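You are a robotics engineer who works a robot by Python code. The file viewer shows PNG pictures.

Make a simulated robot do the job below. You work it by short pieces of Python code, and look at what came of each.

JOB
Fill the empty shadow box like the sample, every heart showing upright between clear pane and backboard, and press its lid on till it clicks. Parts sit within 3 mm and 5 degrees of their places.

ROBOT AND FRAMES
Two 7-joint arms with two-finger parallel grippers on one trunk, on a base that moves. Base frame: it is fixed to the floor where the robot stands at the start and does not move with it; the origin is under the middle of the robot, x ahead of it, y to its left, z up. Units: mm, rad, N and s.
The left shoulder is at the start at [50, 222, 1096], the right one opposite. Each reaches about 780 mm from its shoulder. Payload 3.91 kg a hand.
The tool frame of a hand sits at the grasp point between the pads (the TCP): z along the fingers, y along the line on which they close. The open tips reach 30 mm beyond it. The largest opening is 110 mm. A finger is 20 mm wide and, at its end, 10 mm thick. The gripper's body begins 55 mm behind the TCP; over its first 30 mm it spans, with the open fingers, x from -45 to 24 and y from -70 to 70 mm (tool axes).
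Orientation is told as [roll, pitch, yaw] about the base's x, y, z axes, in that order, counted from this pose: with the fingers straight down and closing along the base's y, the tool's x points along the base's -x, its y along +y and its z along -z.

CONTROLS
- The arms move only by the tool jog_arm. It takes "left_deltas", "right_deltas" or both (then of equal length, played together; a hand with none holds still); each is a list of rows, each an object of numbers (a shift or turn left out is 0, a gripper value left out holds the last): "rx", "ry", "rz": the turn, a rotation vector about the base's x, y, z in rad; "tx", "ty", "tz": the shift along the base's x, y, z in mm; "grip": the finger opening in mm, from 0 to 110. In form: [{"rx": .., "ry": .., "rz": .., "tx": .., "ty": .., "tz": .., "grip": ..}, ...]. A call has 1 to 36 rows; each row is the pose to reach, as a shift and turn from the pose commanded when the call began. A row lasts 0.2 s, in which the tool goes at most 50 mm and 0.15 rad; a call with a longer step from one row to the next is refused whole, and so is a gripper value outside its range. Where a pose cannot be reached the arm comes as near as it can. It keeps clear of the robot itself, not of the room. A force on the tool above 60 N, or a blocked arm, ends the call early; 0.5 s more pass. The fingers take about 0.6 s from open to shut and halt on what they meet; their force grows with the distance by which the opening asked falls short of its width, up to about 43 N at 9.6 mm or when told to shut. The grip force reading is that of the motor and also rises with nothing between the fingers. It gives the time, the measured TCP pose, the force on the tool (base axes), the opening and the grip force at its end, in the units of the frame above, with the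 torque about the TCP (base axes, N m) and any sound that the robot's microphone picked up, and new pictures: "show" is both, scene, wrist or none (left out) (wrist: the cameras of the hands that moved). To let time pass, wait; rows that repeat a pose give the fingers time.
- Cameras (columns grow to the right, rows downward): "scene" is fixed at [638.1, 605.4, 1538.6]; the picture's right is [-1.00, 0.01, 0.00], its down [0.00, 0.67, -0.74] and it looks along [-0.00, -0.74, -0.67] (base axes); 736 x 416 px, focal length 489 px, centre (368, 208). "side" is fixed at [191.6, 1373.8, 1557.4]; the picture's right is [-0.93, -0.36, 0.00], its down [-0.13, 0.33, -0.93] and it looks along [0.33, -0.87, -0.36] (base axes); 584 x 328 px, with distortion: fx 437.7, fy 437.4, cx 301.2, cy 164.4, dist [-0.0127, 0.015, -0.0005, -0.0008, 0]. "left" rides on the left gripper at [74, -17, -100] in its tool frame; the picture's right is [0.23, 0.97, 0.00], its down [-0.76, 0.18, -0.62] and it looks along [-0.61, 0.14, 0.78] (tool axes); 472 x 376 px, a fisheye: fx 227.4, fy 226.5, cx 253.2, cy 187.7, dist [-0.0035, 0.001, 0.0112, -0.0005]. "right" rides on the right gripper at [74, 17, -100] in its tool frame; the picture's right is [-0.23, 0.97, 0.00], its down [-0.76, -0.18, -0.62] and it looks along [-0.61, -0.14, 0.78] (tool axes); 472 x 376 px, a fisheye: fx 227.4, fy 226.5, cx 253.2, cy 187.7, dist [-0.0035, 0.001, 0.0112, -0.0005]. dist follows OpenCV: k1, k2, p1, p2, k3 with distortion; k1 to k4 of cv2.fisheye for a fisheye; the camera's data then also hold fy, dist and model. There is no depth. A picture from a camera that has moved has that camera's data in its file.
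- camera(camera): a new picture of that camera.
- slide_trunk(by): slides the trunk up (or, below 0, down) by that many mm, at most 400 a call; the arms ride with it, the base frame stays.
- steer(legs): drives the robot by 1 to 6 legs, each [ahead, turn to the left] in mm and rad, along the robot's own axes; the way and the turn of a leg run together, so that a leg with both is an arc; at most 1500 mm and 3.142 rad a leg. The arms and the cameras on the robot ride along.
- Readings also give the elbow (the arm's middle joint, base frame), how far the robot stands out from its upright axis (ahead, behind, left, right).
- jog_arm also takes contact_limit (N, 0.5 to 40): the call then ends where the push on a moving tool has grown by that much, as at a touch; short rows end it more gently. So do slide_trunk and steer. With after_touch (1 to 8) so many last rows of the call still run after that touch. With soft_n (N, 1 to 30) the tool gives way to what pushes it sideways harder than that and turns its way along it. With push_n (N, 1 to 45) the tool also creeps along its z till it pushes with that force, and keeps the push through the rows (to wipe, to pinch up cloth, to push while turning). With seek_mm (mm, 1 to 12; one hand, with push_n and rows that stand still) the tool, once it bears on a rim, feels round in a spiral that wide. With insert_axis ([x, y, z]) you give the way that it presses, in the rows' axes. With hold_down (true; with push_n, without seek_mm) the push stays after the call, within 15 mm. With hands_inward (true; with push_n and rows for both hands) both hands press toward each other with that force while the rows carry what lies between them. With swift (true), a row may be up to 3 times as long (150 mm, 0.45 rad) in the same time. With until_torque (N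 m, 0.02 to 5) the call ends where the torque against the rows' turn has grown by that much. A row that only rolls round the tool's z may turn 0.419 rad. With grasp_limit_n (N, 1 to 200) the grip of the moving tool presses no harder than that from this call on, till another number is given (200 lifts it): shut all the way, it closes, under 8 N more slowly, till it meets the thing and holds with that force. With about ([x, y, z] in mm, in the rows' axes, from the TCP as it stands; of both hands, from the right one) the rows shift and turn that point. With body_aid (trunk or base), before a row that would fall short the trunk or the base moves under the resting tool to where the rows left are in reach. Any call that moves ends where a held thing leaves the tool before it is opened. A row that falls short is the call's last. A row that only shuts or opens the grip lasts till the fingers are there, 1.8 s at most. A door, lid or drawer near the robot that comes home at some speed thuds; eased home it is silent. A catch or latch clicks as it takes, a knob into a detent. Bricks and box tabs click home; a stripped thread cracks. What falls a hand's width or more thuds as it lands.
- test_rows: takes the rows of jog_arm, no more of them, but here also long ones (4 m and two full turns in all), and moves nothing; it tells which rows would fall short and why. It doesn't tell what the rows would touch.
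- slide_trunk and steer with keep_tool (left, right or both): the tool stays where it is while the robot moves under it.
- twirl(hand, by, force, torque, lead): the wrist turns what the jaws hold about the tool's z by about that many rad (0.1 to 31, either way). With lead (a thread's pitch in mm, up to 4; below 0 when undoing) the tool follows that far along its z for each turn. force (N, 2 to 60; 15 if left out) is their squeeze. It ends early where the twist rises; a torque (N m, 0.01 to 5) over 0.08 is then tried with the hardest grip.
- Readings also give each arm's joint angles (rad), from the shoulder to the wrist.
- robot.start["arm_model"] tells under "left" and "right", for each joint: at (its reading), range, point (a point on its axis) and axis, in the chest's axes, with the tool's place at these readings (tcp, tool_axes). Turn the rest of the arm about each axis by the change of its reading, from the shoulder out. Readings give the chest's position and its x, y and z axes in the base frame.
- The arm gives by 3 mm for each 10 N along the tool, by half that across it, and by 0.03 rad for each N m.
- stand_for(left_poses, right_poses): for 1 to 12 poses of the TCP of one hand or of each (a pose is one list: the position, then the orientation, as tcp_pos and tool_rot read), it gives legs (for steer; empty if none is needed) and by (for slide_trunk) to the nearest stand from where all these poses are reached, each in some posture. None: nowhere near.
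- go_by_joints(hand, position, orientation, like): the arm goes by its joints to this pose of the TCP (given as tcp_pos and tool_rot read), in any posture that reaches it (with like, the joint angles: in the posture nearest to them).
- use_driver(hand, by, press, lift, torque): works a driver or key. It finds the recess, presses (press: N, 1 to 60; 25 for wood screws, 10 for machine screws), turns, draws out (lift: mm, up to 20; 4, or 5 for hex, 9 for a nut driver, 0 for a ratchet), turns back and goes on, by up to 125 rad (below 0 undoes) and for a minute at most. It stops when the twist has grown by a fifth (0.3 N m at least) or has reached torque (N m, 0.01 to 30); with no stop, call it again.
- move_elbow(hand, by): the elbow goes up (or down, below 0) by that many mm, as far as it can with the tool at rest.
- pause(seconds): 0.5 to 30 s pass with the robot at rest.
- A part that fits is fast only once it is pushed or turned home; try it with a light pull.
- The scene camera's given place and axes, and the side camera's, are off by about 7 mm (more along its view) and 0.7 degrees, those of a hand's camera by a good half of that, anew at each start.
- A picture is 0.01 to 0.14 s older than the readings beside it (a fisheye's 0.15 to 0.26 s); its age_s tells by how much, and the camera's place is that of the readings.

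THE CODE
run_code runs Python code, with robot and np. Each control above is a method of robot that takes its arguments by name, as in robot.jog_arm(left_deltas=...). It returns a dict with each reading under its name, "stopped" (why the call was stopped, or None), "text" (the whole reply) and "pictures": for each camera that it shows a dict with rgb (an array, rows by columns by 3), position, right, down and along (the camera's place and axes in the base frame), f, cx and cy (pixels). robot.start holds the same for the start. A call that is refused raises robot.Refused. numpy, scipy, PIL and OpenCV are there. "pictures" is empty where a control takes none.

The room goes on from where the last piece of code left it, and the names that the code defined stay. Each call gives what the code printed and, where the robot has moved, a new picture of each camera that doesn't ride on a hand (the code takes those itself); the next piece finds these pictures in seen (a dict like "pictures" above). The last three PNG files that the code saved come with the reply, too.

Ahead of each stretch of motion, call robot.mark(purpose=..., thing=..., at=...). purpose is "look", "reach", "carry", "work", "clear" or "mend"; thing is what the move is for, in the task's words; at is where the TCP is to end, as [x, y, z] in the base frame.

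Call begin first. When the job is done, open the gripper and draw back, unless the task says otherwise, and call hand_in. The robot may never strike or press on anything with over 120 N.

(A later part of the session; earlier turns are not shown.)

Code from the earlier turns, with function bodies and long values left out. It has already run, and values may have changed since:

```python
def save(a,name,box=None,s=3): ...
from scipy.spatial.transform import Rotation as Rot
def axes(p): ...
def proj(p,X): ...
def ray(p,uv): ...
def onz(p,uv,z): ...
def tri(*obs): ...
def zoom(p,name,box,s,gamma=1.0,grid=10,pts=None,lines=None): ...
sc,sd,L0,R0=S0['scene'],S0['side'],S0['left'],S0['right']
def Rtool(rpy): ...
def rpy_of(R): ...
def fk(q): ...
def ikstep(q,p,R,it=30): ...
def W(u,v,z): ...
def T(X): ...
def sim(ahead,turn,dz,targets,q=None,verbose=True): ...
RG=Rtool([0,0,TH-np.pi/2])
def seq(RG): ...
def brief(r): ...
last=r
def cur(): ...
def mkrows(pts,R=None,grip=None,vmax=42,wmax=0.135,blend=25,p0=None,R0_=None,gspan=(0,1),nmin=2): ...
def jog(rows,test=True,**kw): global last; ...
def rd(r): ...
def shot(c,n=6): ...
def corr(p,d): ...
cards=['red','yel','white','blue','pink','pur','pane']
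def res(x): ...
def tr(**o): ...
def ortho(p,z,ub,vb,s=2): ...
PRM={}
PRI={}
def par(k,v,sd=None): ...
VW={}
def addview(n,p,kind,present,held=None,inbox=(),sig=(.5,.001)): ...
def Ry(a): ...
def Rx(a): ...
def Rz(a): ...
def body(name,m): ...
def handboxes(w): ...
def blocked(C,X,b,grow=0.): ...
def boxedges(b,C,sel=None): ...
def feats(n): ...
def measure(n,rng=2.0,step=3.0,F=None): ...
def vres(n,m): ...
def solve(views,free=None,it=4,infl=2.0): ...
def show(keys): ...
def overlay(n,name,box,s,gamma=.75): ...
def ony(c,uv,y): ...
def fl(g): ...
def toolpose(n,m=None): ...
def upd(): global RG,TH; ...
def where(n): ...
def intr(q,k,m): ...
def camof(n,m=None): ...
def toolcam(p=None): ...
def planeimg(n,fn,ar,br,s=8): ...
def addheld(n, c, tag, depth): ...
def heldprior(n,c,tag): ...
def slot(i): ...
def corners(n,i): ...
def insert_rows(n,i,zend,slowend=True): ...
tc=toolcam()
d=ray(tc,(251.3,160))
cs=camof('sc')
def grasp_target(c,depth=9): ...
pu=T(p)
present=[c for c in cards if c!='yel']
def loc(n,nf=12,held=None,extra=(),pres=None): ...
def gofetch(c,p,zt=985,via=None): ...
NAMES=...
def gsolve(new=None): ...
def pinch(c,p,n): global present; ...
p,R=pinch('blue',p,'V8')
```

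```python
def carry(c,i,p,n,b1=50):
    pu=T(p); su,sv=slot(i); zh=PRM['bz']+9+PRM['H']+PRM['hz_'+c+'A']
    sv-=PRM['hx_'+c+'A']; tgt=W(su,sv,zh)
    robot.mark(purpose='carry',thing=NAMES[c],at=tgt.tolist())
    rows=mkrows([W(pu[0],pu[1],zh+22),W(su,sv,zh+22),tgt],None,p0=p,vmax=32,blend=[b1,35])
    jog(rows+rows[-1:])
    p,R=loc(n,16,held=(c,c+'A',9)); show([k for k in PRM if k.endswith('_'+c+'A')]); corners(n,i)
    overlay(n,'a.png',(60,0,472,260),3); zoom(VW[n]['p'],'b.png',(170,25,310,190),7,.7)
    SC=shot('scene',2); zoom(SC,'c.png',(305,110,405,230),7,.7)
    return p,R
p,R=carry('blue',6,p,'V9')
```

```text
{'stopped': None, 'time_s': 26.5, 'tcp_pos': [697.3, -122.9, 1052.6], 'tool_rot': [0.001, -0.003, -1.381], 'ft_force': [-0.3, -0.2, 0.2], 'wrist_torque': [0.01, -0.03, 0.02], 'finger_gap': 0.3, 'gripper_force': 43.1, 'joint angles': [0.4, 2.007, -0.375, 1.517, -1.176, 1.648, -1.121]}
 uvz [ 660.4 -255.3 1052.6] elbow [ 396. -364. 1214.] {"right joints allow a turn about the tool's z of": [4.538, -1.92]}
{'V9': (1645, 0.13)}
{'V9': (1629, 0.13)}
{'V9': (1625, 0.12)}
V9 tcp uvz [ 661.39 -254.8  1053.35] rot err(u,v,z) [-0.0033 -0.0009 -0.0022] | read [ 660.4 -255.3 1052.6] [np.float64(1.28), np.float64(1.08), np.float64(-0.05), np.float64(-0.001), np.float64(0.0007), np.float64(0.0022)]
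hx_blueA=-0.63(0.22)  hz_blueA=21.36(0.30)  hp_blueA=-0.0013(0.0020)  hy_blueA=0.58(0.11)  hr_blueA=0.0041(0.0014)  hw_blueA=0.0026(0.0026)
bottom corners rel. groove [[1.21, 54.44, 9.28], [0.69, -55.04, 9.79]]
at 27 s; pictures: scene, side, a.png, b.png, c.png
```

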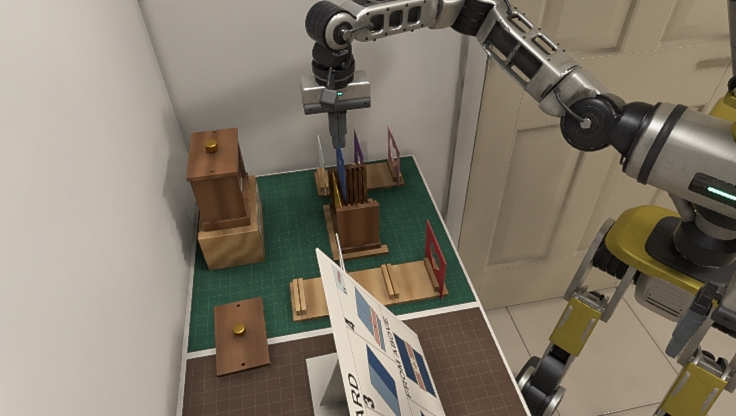

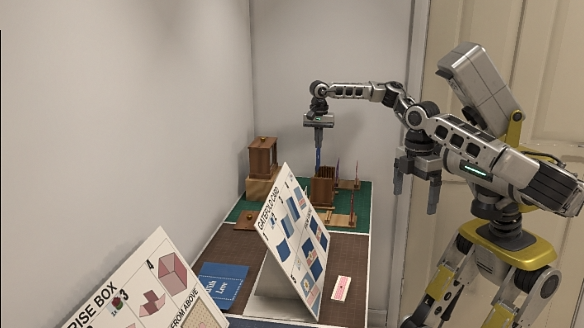

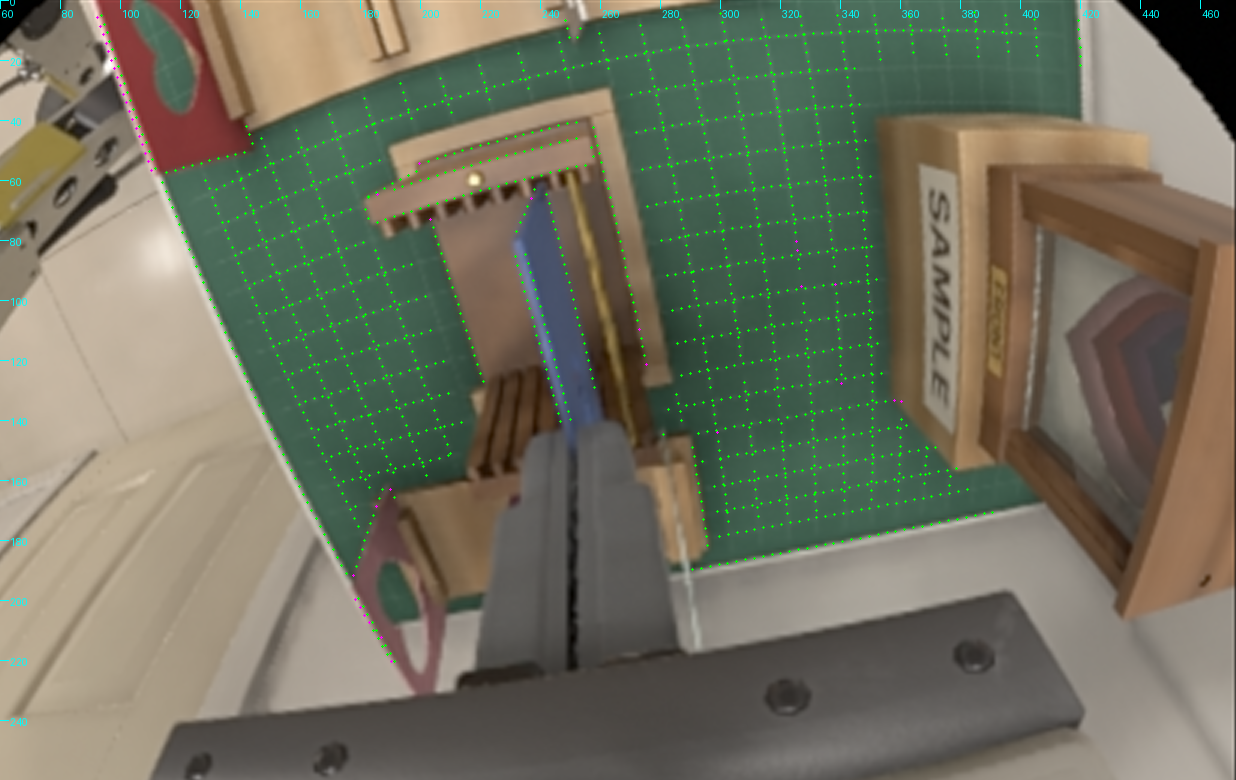

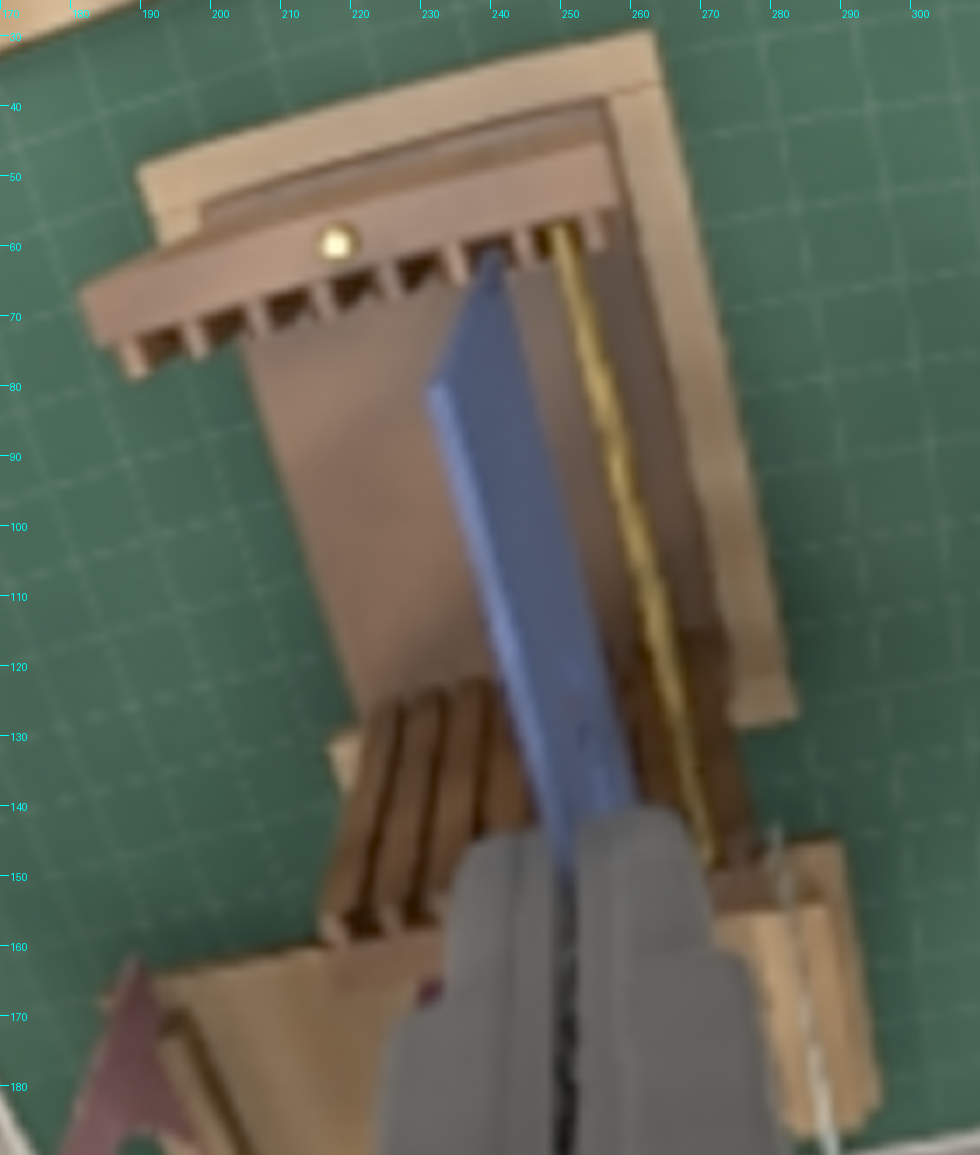

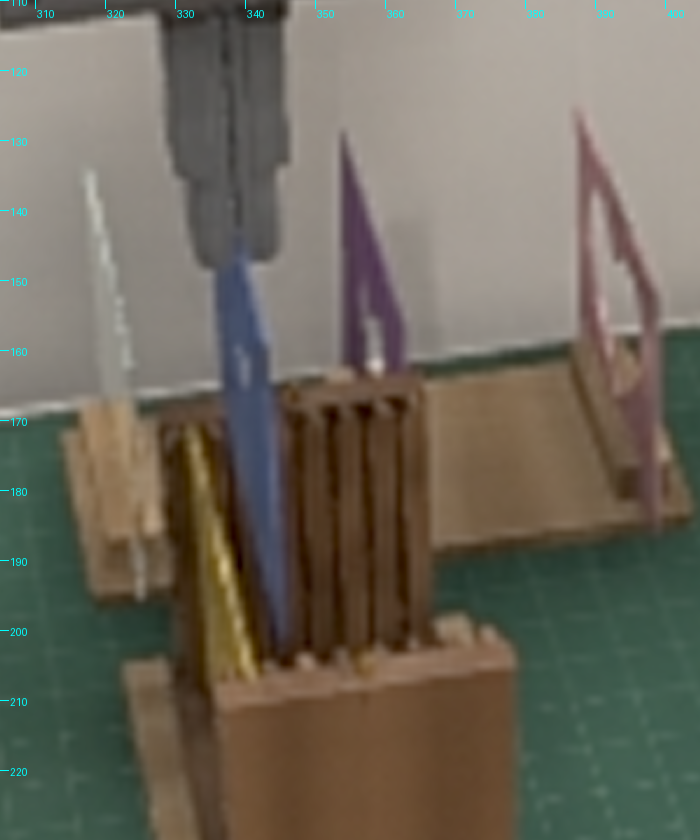

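```python
def insert(c,i,n,n2):
    rows,end=insert_rows(n,i,PRM['bz']+30.5)
    robot.mark(purpose='carry',thing=NAMES[c],at=end.tolist())
    jog(rows,contact_limit=3)
    p,R=loc(n2,12,held=(c,c+'A',9)); corners(n2,i)
    zoom(VW[n2]['p'],'a.png',(110,20,330,230),5,.7)
    SC=shot('scene',2); zoom(SC,'c.png',(305,130,405,250),7,.7)
    return p,R
p,R=insert('blue',6,'V9','V10')
```

```text
corr [-1.34 -0.27] [ 0.0046 -0.0032  0.0051] gap 9.5 total 101.1
{'stopped': None, 'time_s': 31.4, 'tcp_pos': [697.1, -122.9, 952.7], 'tool_rot': [0.006, 0.003, -1.369], 'ft_force': [-0.2, -0.3, 2.6], 'wrist_torque': [-0.03, -0.05, 0.0], 'finger_gap': 0.3, 'gripper_force': 43.3, 'joint angles': [0.482, 1.946, -0.688, 1.635, -1.244, 1.375, -1.1]}
 uvz [ 660.2 -255.2  952.7] elbow [ 397. -368. 1189.] {"right joints allow a turn about the tool's z of": [4.712, -1.92]}
{'V10': (1785, 0.12)}
{'V10': (1775, 0.12)}
{'V10': (1771, 0.12)}
V10 tcp uvz [ 659.39 -255.4   952.98] rot err(u,v,z) [ 0.0058 -0.0032  0.0063] | read [ 660.2 -255.2  952.7] [np.float64(-0.09), np.float64(0.32), np.float64(-1.47), np.float64(-0.0031), np.float64(-0.0007), np.float64(-0.0013)]
bottom corners rel. groove [[-0.97, 55.09, -90.59], [-0.7, -54.4, -91.09]]
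at 31 s; pictures: scene, side, a.png, c.png
```

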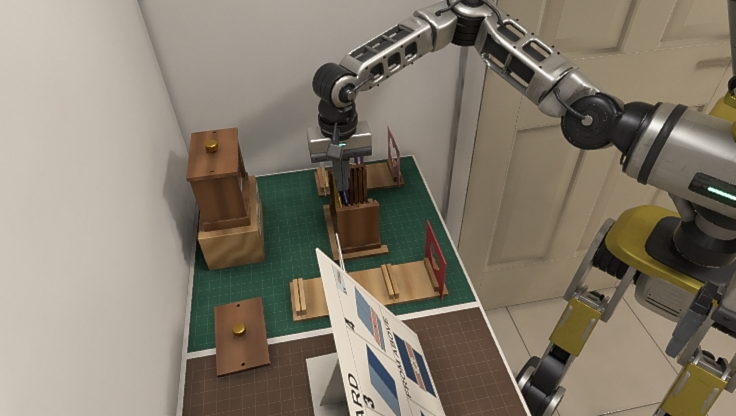

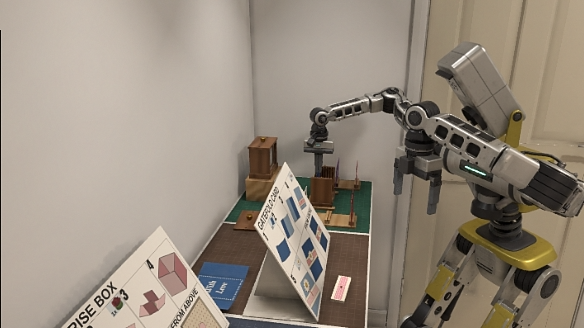

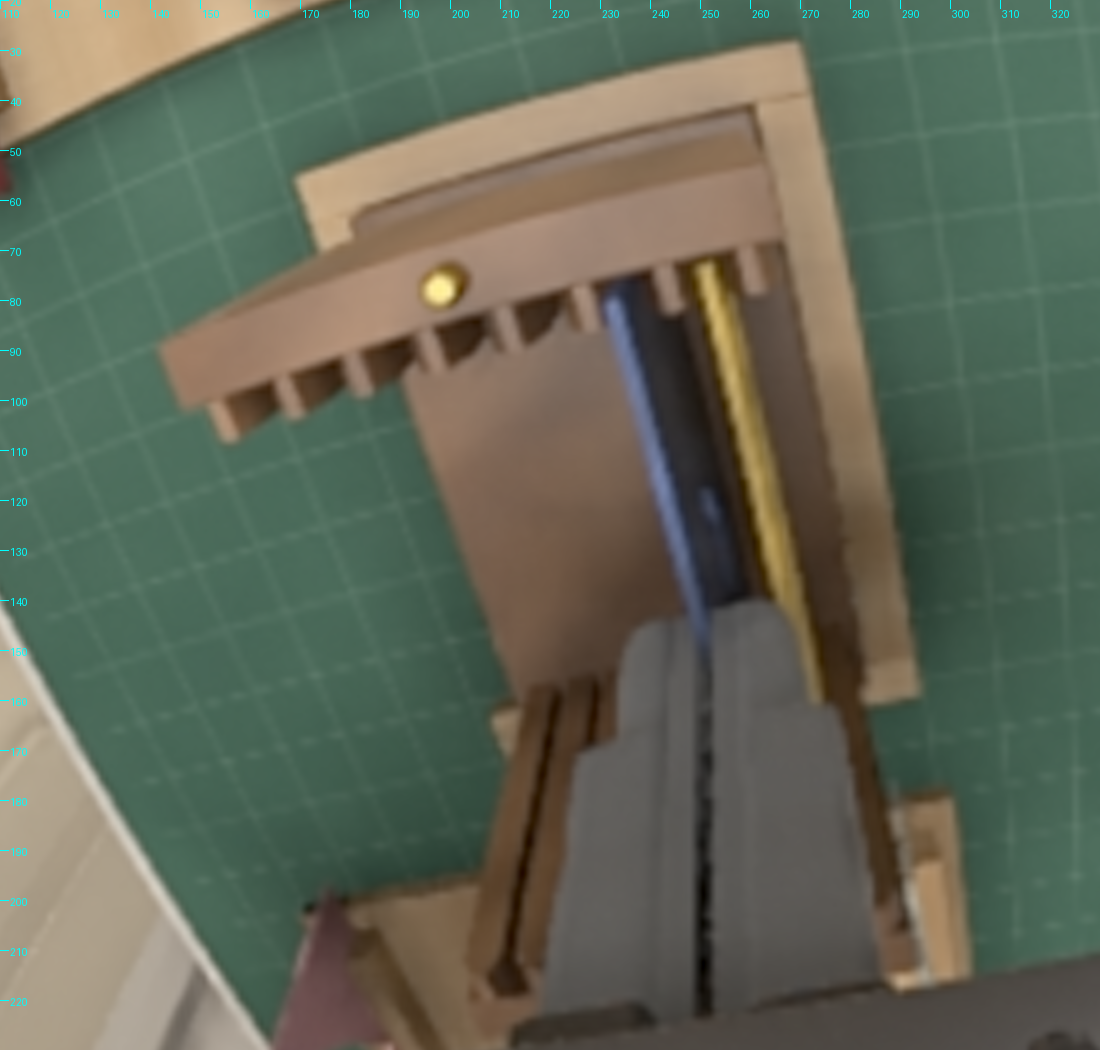

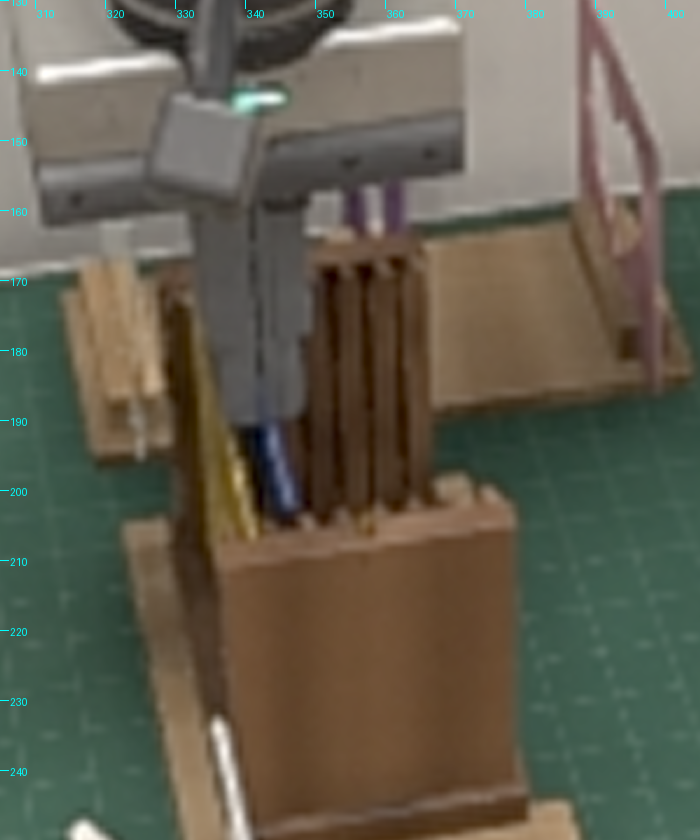

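```python
def release(c,p,n):
    pu=T(p)
    robot.mark(purpose='clear',thing=NAMES[c],at=p.tolist())
    jog([dict(grip=10)],test=False)
    p,R=loc(n,12)
    zoom(VW[n]['p'],'a.png',(110,20,330,230),5,.7)
    SC=shot('scene',2); zoom(SC,'c.png',(305,130,405,250),7,.7)
    return p,R
p,R=release('blue',p,'V11')
```

```text
{'stopped': None, 'time_s': 32.0, 'tcp_pos': [695.8, -122.7, 952.0], 'tool_rot': [0.009, 0.004, -1.371], 'ft_force': [-0.8, -0.6, 3.9], 'wrist_torque': [0.01, -0.05, -0.02], 'finger_gap': 10.1, 'gripper_force': 0.0, 'joint angles': [0.483, 1.95, -0.691, 1.639, -1.244, 1.372, -1.098]}
 uvz [ 659.  -254.8  952. ] elbow [ 397. -370. 1188.] {'left_mean force': [-0.12, 0.21, 0.15], 'right_mean force': [-0.88, -0.62, 3.47], "right joints allow a turn about the tool's z of": [4.712, -1.92]}
{'V11': (1684, 0.13)}
{'V11': (1672, 0.12)}
{'V11': (1670, 0.12)}
V11 tcp uvz [ 659.13 -255.19  952.51] rot err(u,v,z) [ 0.0039 -0.0066  0.0059] | read [ 659.  -254.8  952. ] [np.float64(0.45), np.float64(-0.38), np.float64(-0.55), np.float64(-0.0016), np.float64(0.0016), np.float64(0.0008)]
at 32 s; pictures: scene, side, a.png, c.png
```

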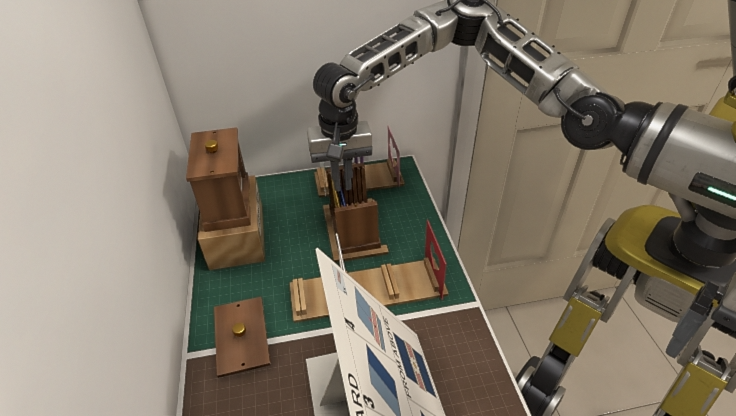

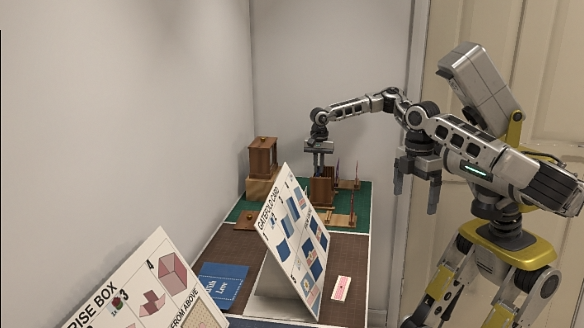

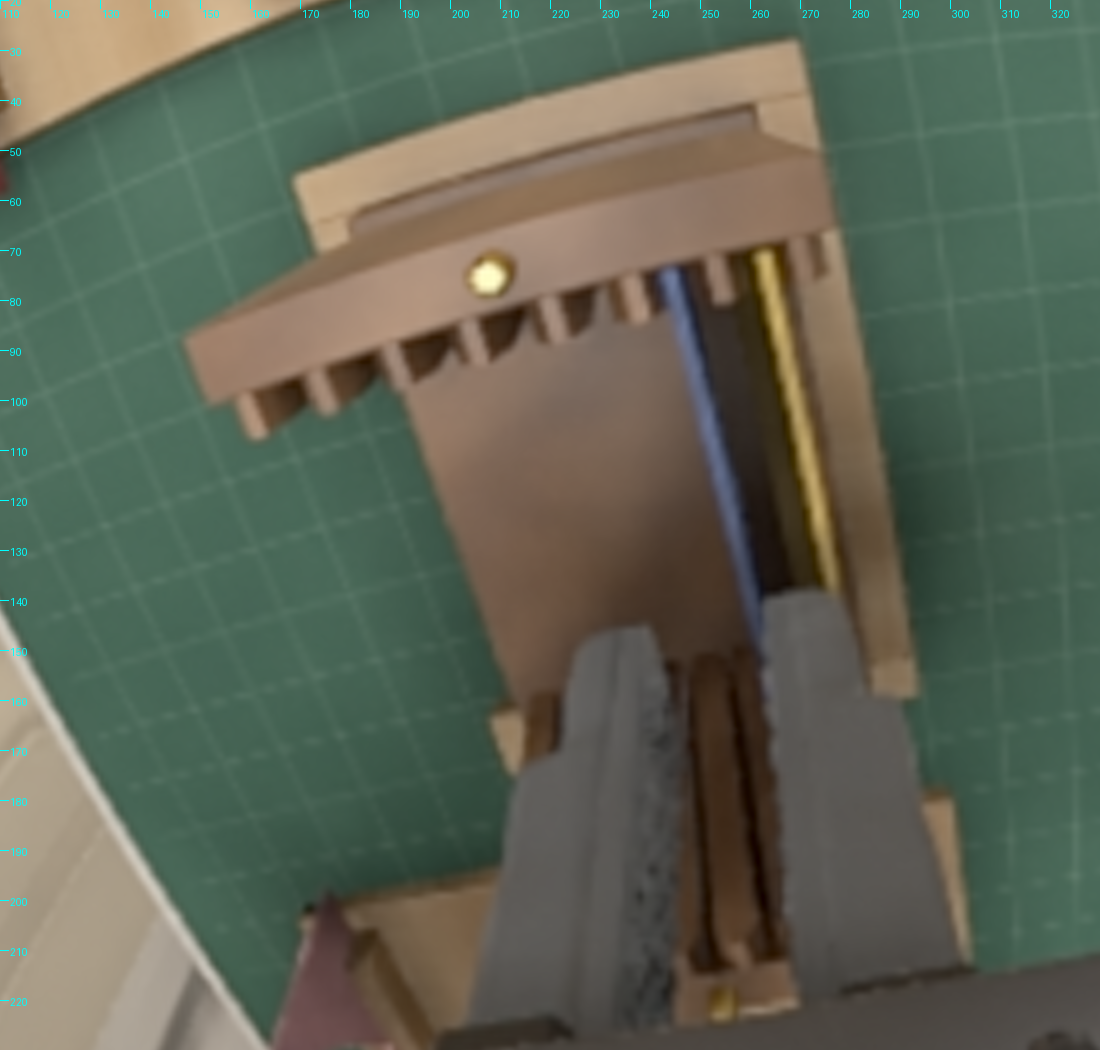

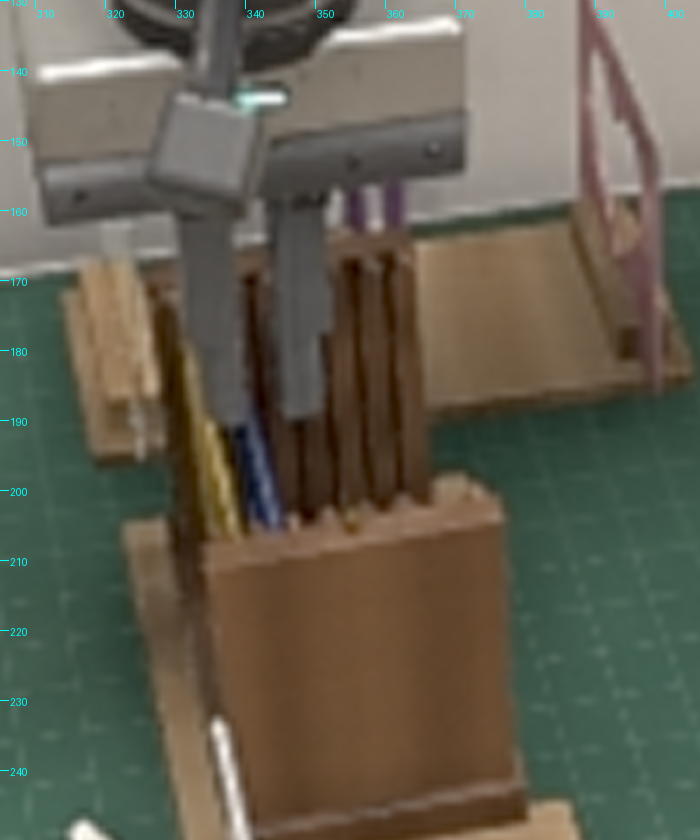

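```python
def rel(du,dv,dz,**k):
    d=W(du,dv,dz); return dict(tx=float(d[0]),ty=float(d[1]),tz=float(d[2]),**k)
robot.mark(purpose='mend',thing='shadow box',at=(p+W(-4.5,0,14)).tolist())
jog([rel(-1.5,0,0),rel(-3,0,.3),rel(-4.3,0,1),rel(-4.5,0,4),rel(-4.5,0,10),rel(-4.5,0,14),rel(-4.5,0,14)])
# the box is a loose body: give each later view its own box place
_body=body
def body(name,m):
    return _body(name,m)
def boxfit(n,tilt=False):
    keep={k:(PRM[k],PRI[k]) for k in('bu_','bv_','by')}
    fr=[k for k in PRM if k.startswith(n+'_')]+list(keep)
    for rng in(2.5,1.8,1.3):
        measure(n,rng); solve([n],free=fr,it=2,infl=1.5)
    print('box was',[round(v[0],4) for v in keep.values()]); show(keep)
p,R=loc('V12'); boxfit('V12'); p,R=where('V12')
overlay('V12','a.png',(110,10,330,230),5)
SC=shot('scene',2); zoom(SC,'c.png',(305,130,405,270),6,.7)
```

```text
{'stopped': None, 'time_s': 33.7, 'tcp_pos': [690.9, -125.2, 965.2], 'tool_rot': [0.004, 0.006, -1.369], 'ft_force': [-0.8, -0.1, -0.3], 'wrist_torque': [0.04, 0.01, 0.0], 'finger_gap': 10.2, 'gripper_force': 0.1, 'joint angles': [0.497, 1.977, -0.684, 1.653, -1.222, 1.395, -1.101]}
 uvz [ 653.7 -256.3  965.2] elbow [ 388. -371. 1195.] {"right joints allow a turn about the tool's z of": [4.712, -1.92]}
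{'V12': (1711, 0.13)}
{'V12': (1708, 0.13)}
{'V12': (1707, 0.12)}
V12 tcp uvz [ 653.96 -255.75  964.39] rot err(u,v,z) [ 0.0048 -0.0055  0.0067] | read [ 653.7 -256.3  965.2] [np.float64(0.37), np.float64(-0.52), np.float64(0.45), np.float64(-0.0019), np.float64(0.0013), np.float64(0.0016)]
{'V12': (1711, 0.12)}
{'V12': (1708, 0.13)}
{'V12': (1706, 0.12)}
box was [np.float64(640.719), np.float64(-255.6678), np.float64(0.0003)]
bu_=640.45(0.13)  bv_=-255.74(0.08)  by=-0.0021(0.0016)
V12 tcp uvz [ 653.92 -255.83  964.4 ] rot err(u,v,z) [ 0.0051 -0.0056  0.0067] | read [ 653.7 -256.3  965.2] [np.float64(0.33), np.float64(-0.39), np.float64(0.5), np.float64(-0.0015), np.float64(0.0014), np.float64(0.0016)]
at 34 s; pictures: scene, side, a.png, c.png
```

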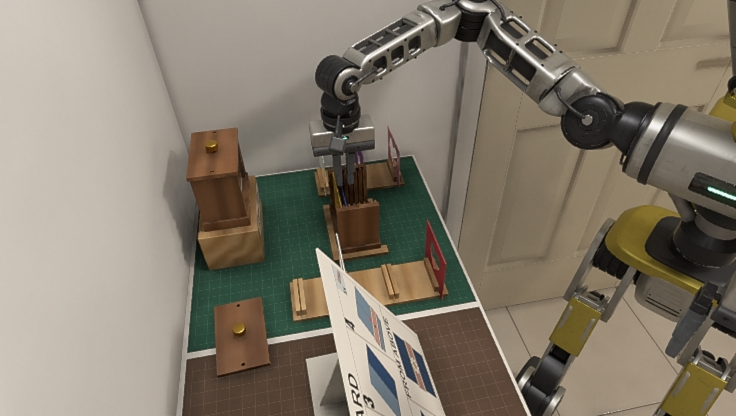

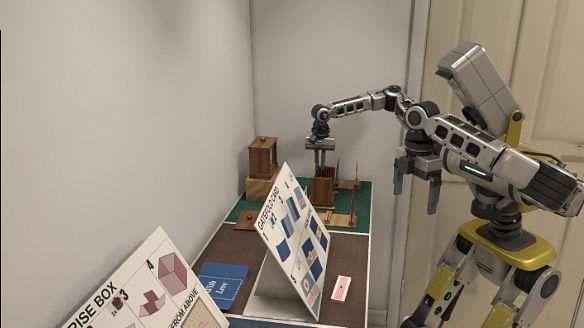

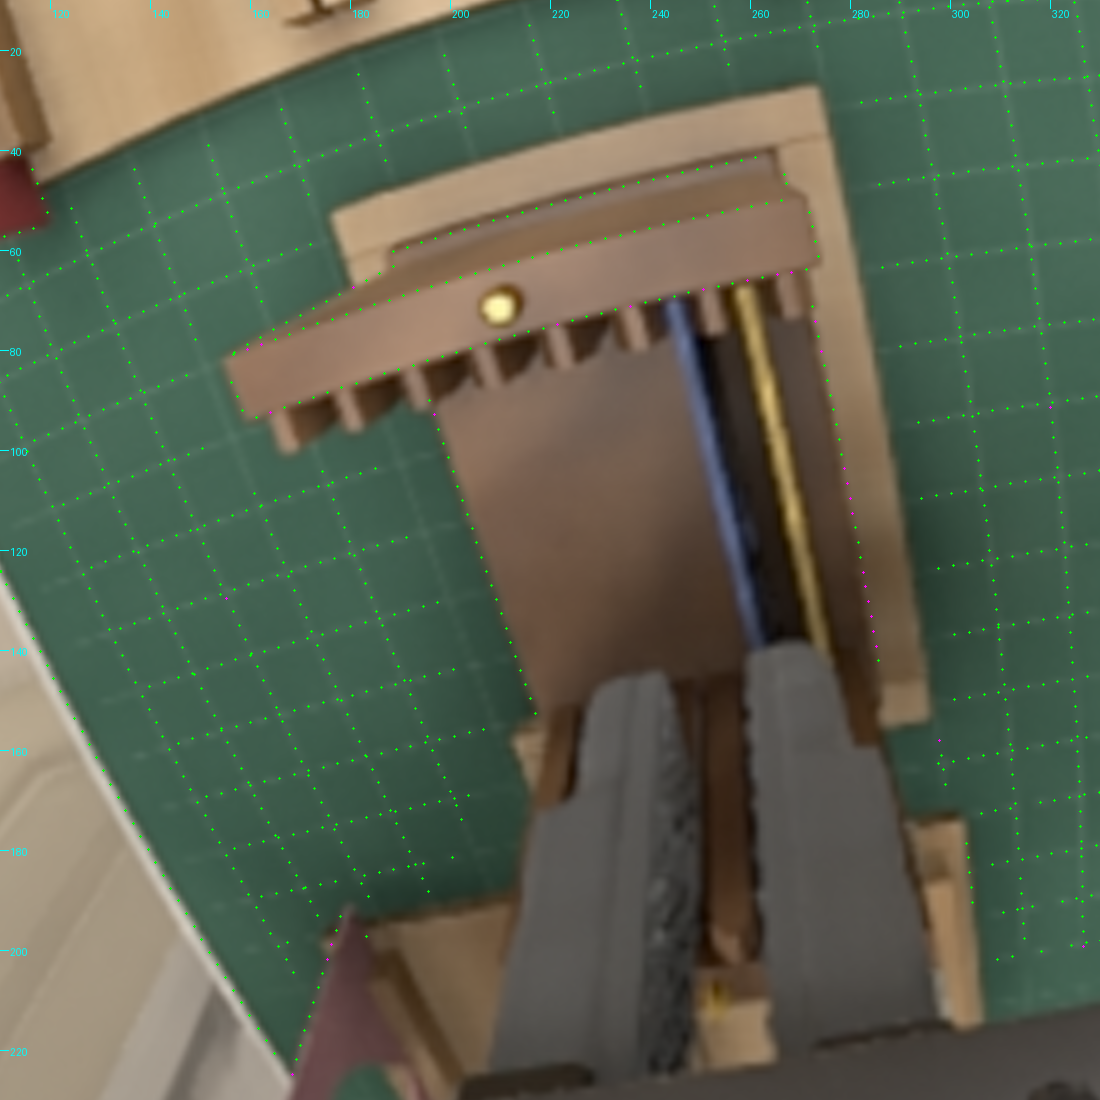

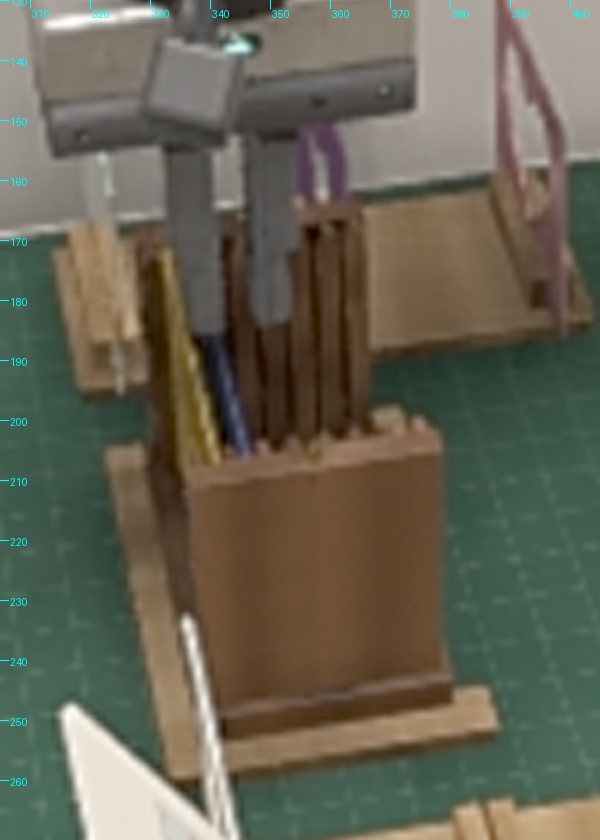

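```python
PRM['by']=0.0; PRM['bu_']=640.6
def grasp_target(c,depth=7):
    u=PRM['u_'+c]+PRM['l_'+c]*6
    return np.array([u,PRM['v_'+c],PRM['zt']+PRM['dz0']+PRM['H']-depth+30])
def gofetch(c,p,R,zt=987):
    pu=T(p); g=grasp_target(c); tgt=W(*g)
    robot.mark(purpose='reach',thing=NAMES[c],at=tgt.tolist())
    Rm=Rot.from_rotvec(.5*Rot.from_matrix(R@RG.T).as_rotvec()).as_matrix()@RG
    rows=mkrows([W(pu[0],pu[1],zt),W(g[0],g[1],zt),tgt],RG,R0_=Rm,grip=24,p0=p,vmax=32,blend=30,gspan=(.25,.6))
    jog(rows+rows[-1:])
gofetch('pur',p,R)
p,R=loc('V13'); 
for n in('V10','V11'): 
    VW.pop(n)
gsolve('V13'); p,R=where('V13'); show([a+c for c in('pur','pink','pane') for a in('u_','v_','l_','y_')]+['bu_','bv_','bz','by','zt'])
overlay('V13','a.png',(0,0,472,300),3)
```

```text
{'stopped': None, 'time_s': 36.0, 'tcp_pos': [669.2, -294.1, 930.0], 'tool_rot': [0.006, 0.0, -1.368], 'ft_force': [-0.2, 0.1, -0.1], 'wrist_torque': [0.01, 0.03, -0.04], 'finger_gap': 23.1, 'gripper_force': 0.1, 'joint angles': [0.794, 2.169, -1.285, 1.51, -1.114, 1.229, -1.599]}
 uvz [ 599.8 -417.8  930. ] elbow [ 324. -395. 1204.] {"right joints allow a turn about the tool's z of": [5.934, -1.396]}
{'V13': (1245, 0.15)}
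{'V13': (1200, 0.14)}
{'V13': (1174, 0.13)}
V13 tcp uvz [ 599.2  -418.89  930.78] rot err(u,v,z) [ 0.0026 -0.0066  0.006 ] | read [ 599.8 -417.8  930. ] [np.float64(-0.64), np.float64(0.41), np.float64(-0.56), np.float64(0.0007), np.float64(0.0007), np.float64(0.0005)]
{'sc': (996, 0.14), 'R0': (522, 0.17), 'L0': (530, 0.17), 'V1': (1250, 0.16), 'V2': (1089, 0.12), 'V4': (834, 0.13), 'V5': (1647, 0.12), 'V6': (1730, 0.13), 'V7': (1022, 0.11), 'V8': (1078, 0.12), 'V9': (1625, 0.12), 'V12': (1706, 0.12), 'V13': (1174, 0.11)}
{'sc': (996, 0.14), 'R0': (523, 0.16), 'L0': (521, 0.17), 'V1': (1248, 0.16), 'V2': (1090, 0.11), 'V4': (836, 0.11), 'V5': (1641, 0.12), 'V6': (1723, 0.13), 'V7': (1019, 0.1), 'V8': (1076, 0.11), 'V9': (1629, 0.12), 'V12': (1711, 0.12), 'V13': (1192, 0.11)}
V13 tcp uvz [ 599.29 -418.66  930.69] rot err(u,v,z) [ 0.0034 -0.0059  0.0063] | read [ 599.8 -417.8  930. ] [np.float64(-0.55), np.float64(0.26), np.float64(-0.61), np.float64(0.0013), np.float64(0.0002), np.float64(-0.0002)]
u_pur=600.63(0.33)  v_pur=-418.20(0.80)  l_pur=-0.0222(0.0028)  y_pur=0.0009(0.0018)  u_pink=515.12(0.32)  v_pink=-417.74(0.77)  l_pink=0.0345(0.0026)  y_pink=-0.0010(0.0024)  u_pane=685.93(0.45)  v_pane=-416.07(1.26)  l_pane=-0.0484(0.0044)  y_pane=-0.0002(0.0037)  bu_=640.81(0.19)  bv_=-255.58(0.76)  bz=923.07(1.52)  by=-0.0002(0.0008)  zt=800.30(1.50)
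at 36 s; pictures: scene, side, a.png
```

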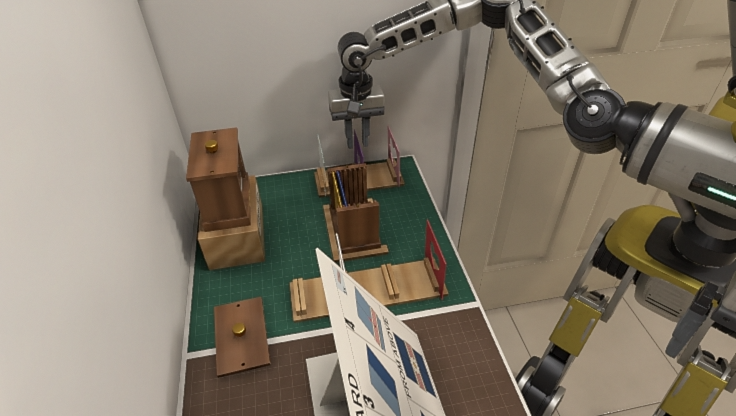

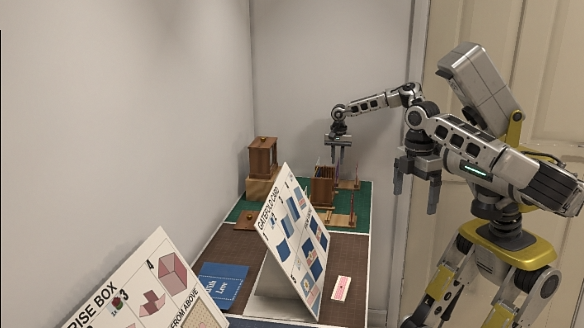

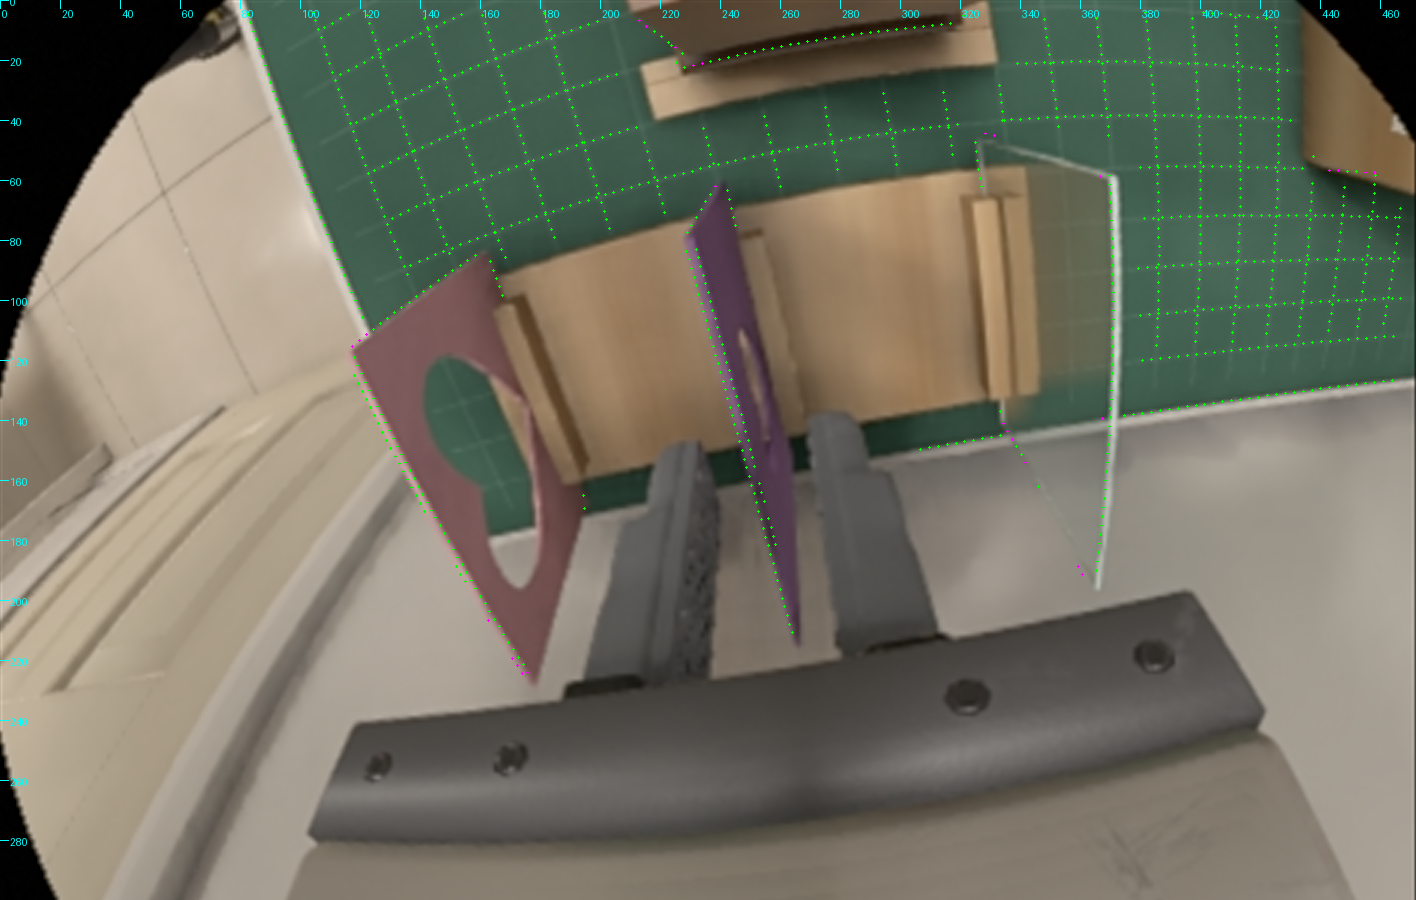

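```python
PRI['zt']=(801.5,.2)
for k in PRM:
    if k[:3] in('hz_','hx_'): PRI[k]=(PRI[k][0],3.)
gsolve(); show(['zt','dz0','H','bz','bfz','bu_','bv_','u_pur','v_pur']+[f'he{i}' for i in range(6)]); print(toolcam()['position'])
def grasp_target(c,depth=9.5):
    u=PRM['u_'+c]+PRM['l_'+c]*6-.4
    return np.array([u,PRM['v_'+c],PRM['zt']+PRM['dz0']+PRM['H']-depth+30])
p,R=where('V13')
p,R=pinch('pur',p,'V14')
assert last['stopped'] is None
p,R=carry('pur',5,p,'V15')
```

```text
{'sc': (996, 0.14), 'R0': (523, 0.16), 'L0': (521, 0.17), 'V1': (1248, 0.16), 'V2': (1090, 0.11), 'V4': (836, 0.09), 'V5': (1641, 0.12), 'V6': (1723, 0.13), 'V7': (1019, 0.1), 'V8': (1076, 0.11), 'V9': (1629, 0.12), 'V12': (1711, 0.12), 'V13': (1192, 0.11)}
{'sc': (998, 0.14), 'R0': (518, 0.17), 'L0': (522, 0.17), 'V1': (1248, 0.16), 'V2': (1090, 0.11), 'V4': (844, 0.09), 'V5': (1640, 0.12), 'V6': (1707, 0.13), 'V7': (1015, 0.1), 'V8': (1069, 0.11), 'V9': (1626, 0.12), 'V12': (1706, 0.12), 'V13': (1174, 0.11)}
zt=801.48(0.20)  dz0=8.20(0.26)  H=100.06(0.27)  bz=924.23(0.30)  bfz=820.88(0.34)  bu_=640.90(0.19)  bv_=-255.97(0.78)  u_pur=600.73(0.35)  v_pur=-418.59(0.83)  he0=-0.19(0.25)  he1=3.09(0.42)  he2=-8.32(0.44)  he3=0.0021(0.0011)  he4=0.0068(0.0013)  he5=0.0012(0.0012)
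[  76.74975288   17.43201399 -108.42902025]
V13 tcp uvz [ 599.16 -418.71  930.66] rot err(u,v,z) [ 0.0035 -0.0059  0.006 ] | read [ 599.7 -417.9  930. ] [np.float64(-0.58), np.float64(0.2), np.float64(-0.64), np.float64(0.0014), np.float64(0.0001), np.float64(-0.0002)]
trim [ 1.   0.1 -0.4]
{'stopped': None, 'time_s': 37.4, 'tcp_pos': [669.2, -294.5, 930.0], 'tool_rot': [0.008, 0.0, -1.378], 'ft_force': [-0.1, 0.5, -0.1], 'wrist_torque': [0.01, -0.01, 0.03], 'finger_gap': 0.3, 'gripper_force': 16.6, 'joint angles': [0.794, 2.171, -1.285, 1.51, -1.114, 1.229, -1.593]}
 uvz [ 599.6 -418.3  930. ] elbow [ 324. -395. 1204.] {'left_mean force': [0.02, 0.12, -0.17], 'right_mean force': [-0.01, 0.07, 0.02], "right joints allow a turn about the tool's z of": [5.934, -1.396]}
{'V14': (1153, 0.12)}
{'V14': (1129, 0.11)}
{'V14': (1122, 0.11)}
V14 tcp uvz [ 599.33 -418.44  930.19] rot err(u,v,z) [ 0.0022 -0.0067 -0.0006] | read [ 599.6 -418.3  930. ] [np.float64(-0.59), np.float64(-0.49), np.float64(0.54), np.float64(-0.0001), np.float64(0.0005), np.float64(0.0007)]
held prior [-0.2  -0.14 20.44] -0.0022
{'stopped': None, 'time_s': 40.3, 'tcp_pos': [689.6, -124.9, 1056.2], 'tool_rot': [0.008, 0.0, -1.378], 'ft_force': [0.0, 0.1, 0.1], 'wrist_torque': [0.0, -0.02, -0.02], 'finger_gap': 0.3, 'gripper_force': 16.4, 'joint angles': [0.323, 2.164, -0.468, 1.557, -1.012, 1.501, -1.185]}
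 uvz [ 652.4 -255.9 1056.2] elbow [ 376. -350. 1252.] {"right joints allow a turn about the tool's z of": [4.538, -1.92]}
{'V15': (1639, 0.13)}
{'V15': (1654, 0.12)}
{'V15': (1645, 0.12)}
V15 tcp uvz [ 652.12 -254.83 1055.31] rot err(u,v,z) [-0.0003 -0.0046 -0.0008] | read [ 652.4 -255.9 1056.2] [np.float64(1.22), np.float64(-1.13), np.float64(-0.57), np.float64(-0.0017), np.float64(-0.0011), np.float64(-0.0017)]
hx_purA=-0.06(0.22)  hz_purA=20.55(0.30)  hp_purA=-0.0020(0.0020)  hy_purA=0.88(0.10)  hr_purA=0.0012(0.0014)  hw_purA=0.0040(0.0025)
bottom corners rel. groove [[2.8, 55.55, 10.34], [2.28, -53.88, 10.6]]
at 40 s; pictures: scene, side, a.png, b.png, c.png
```

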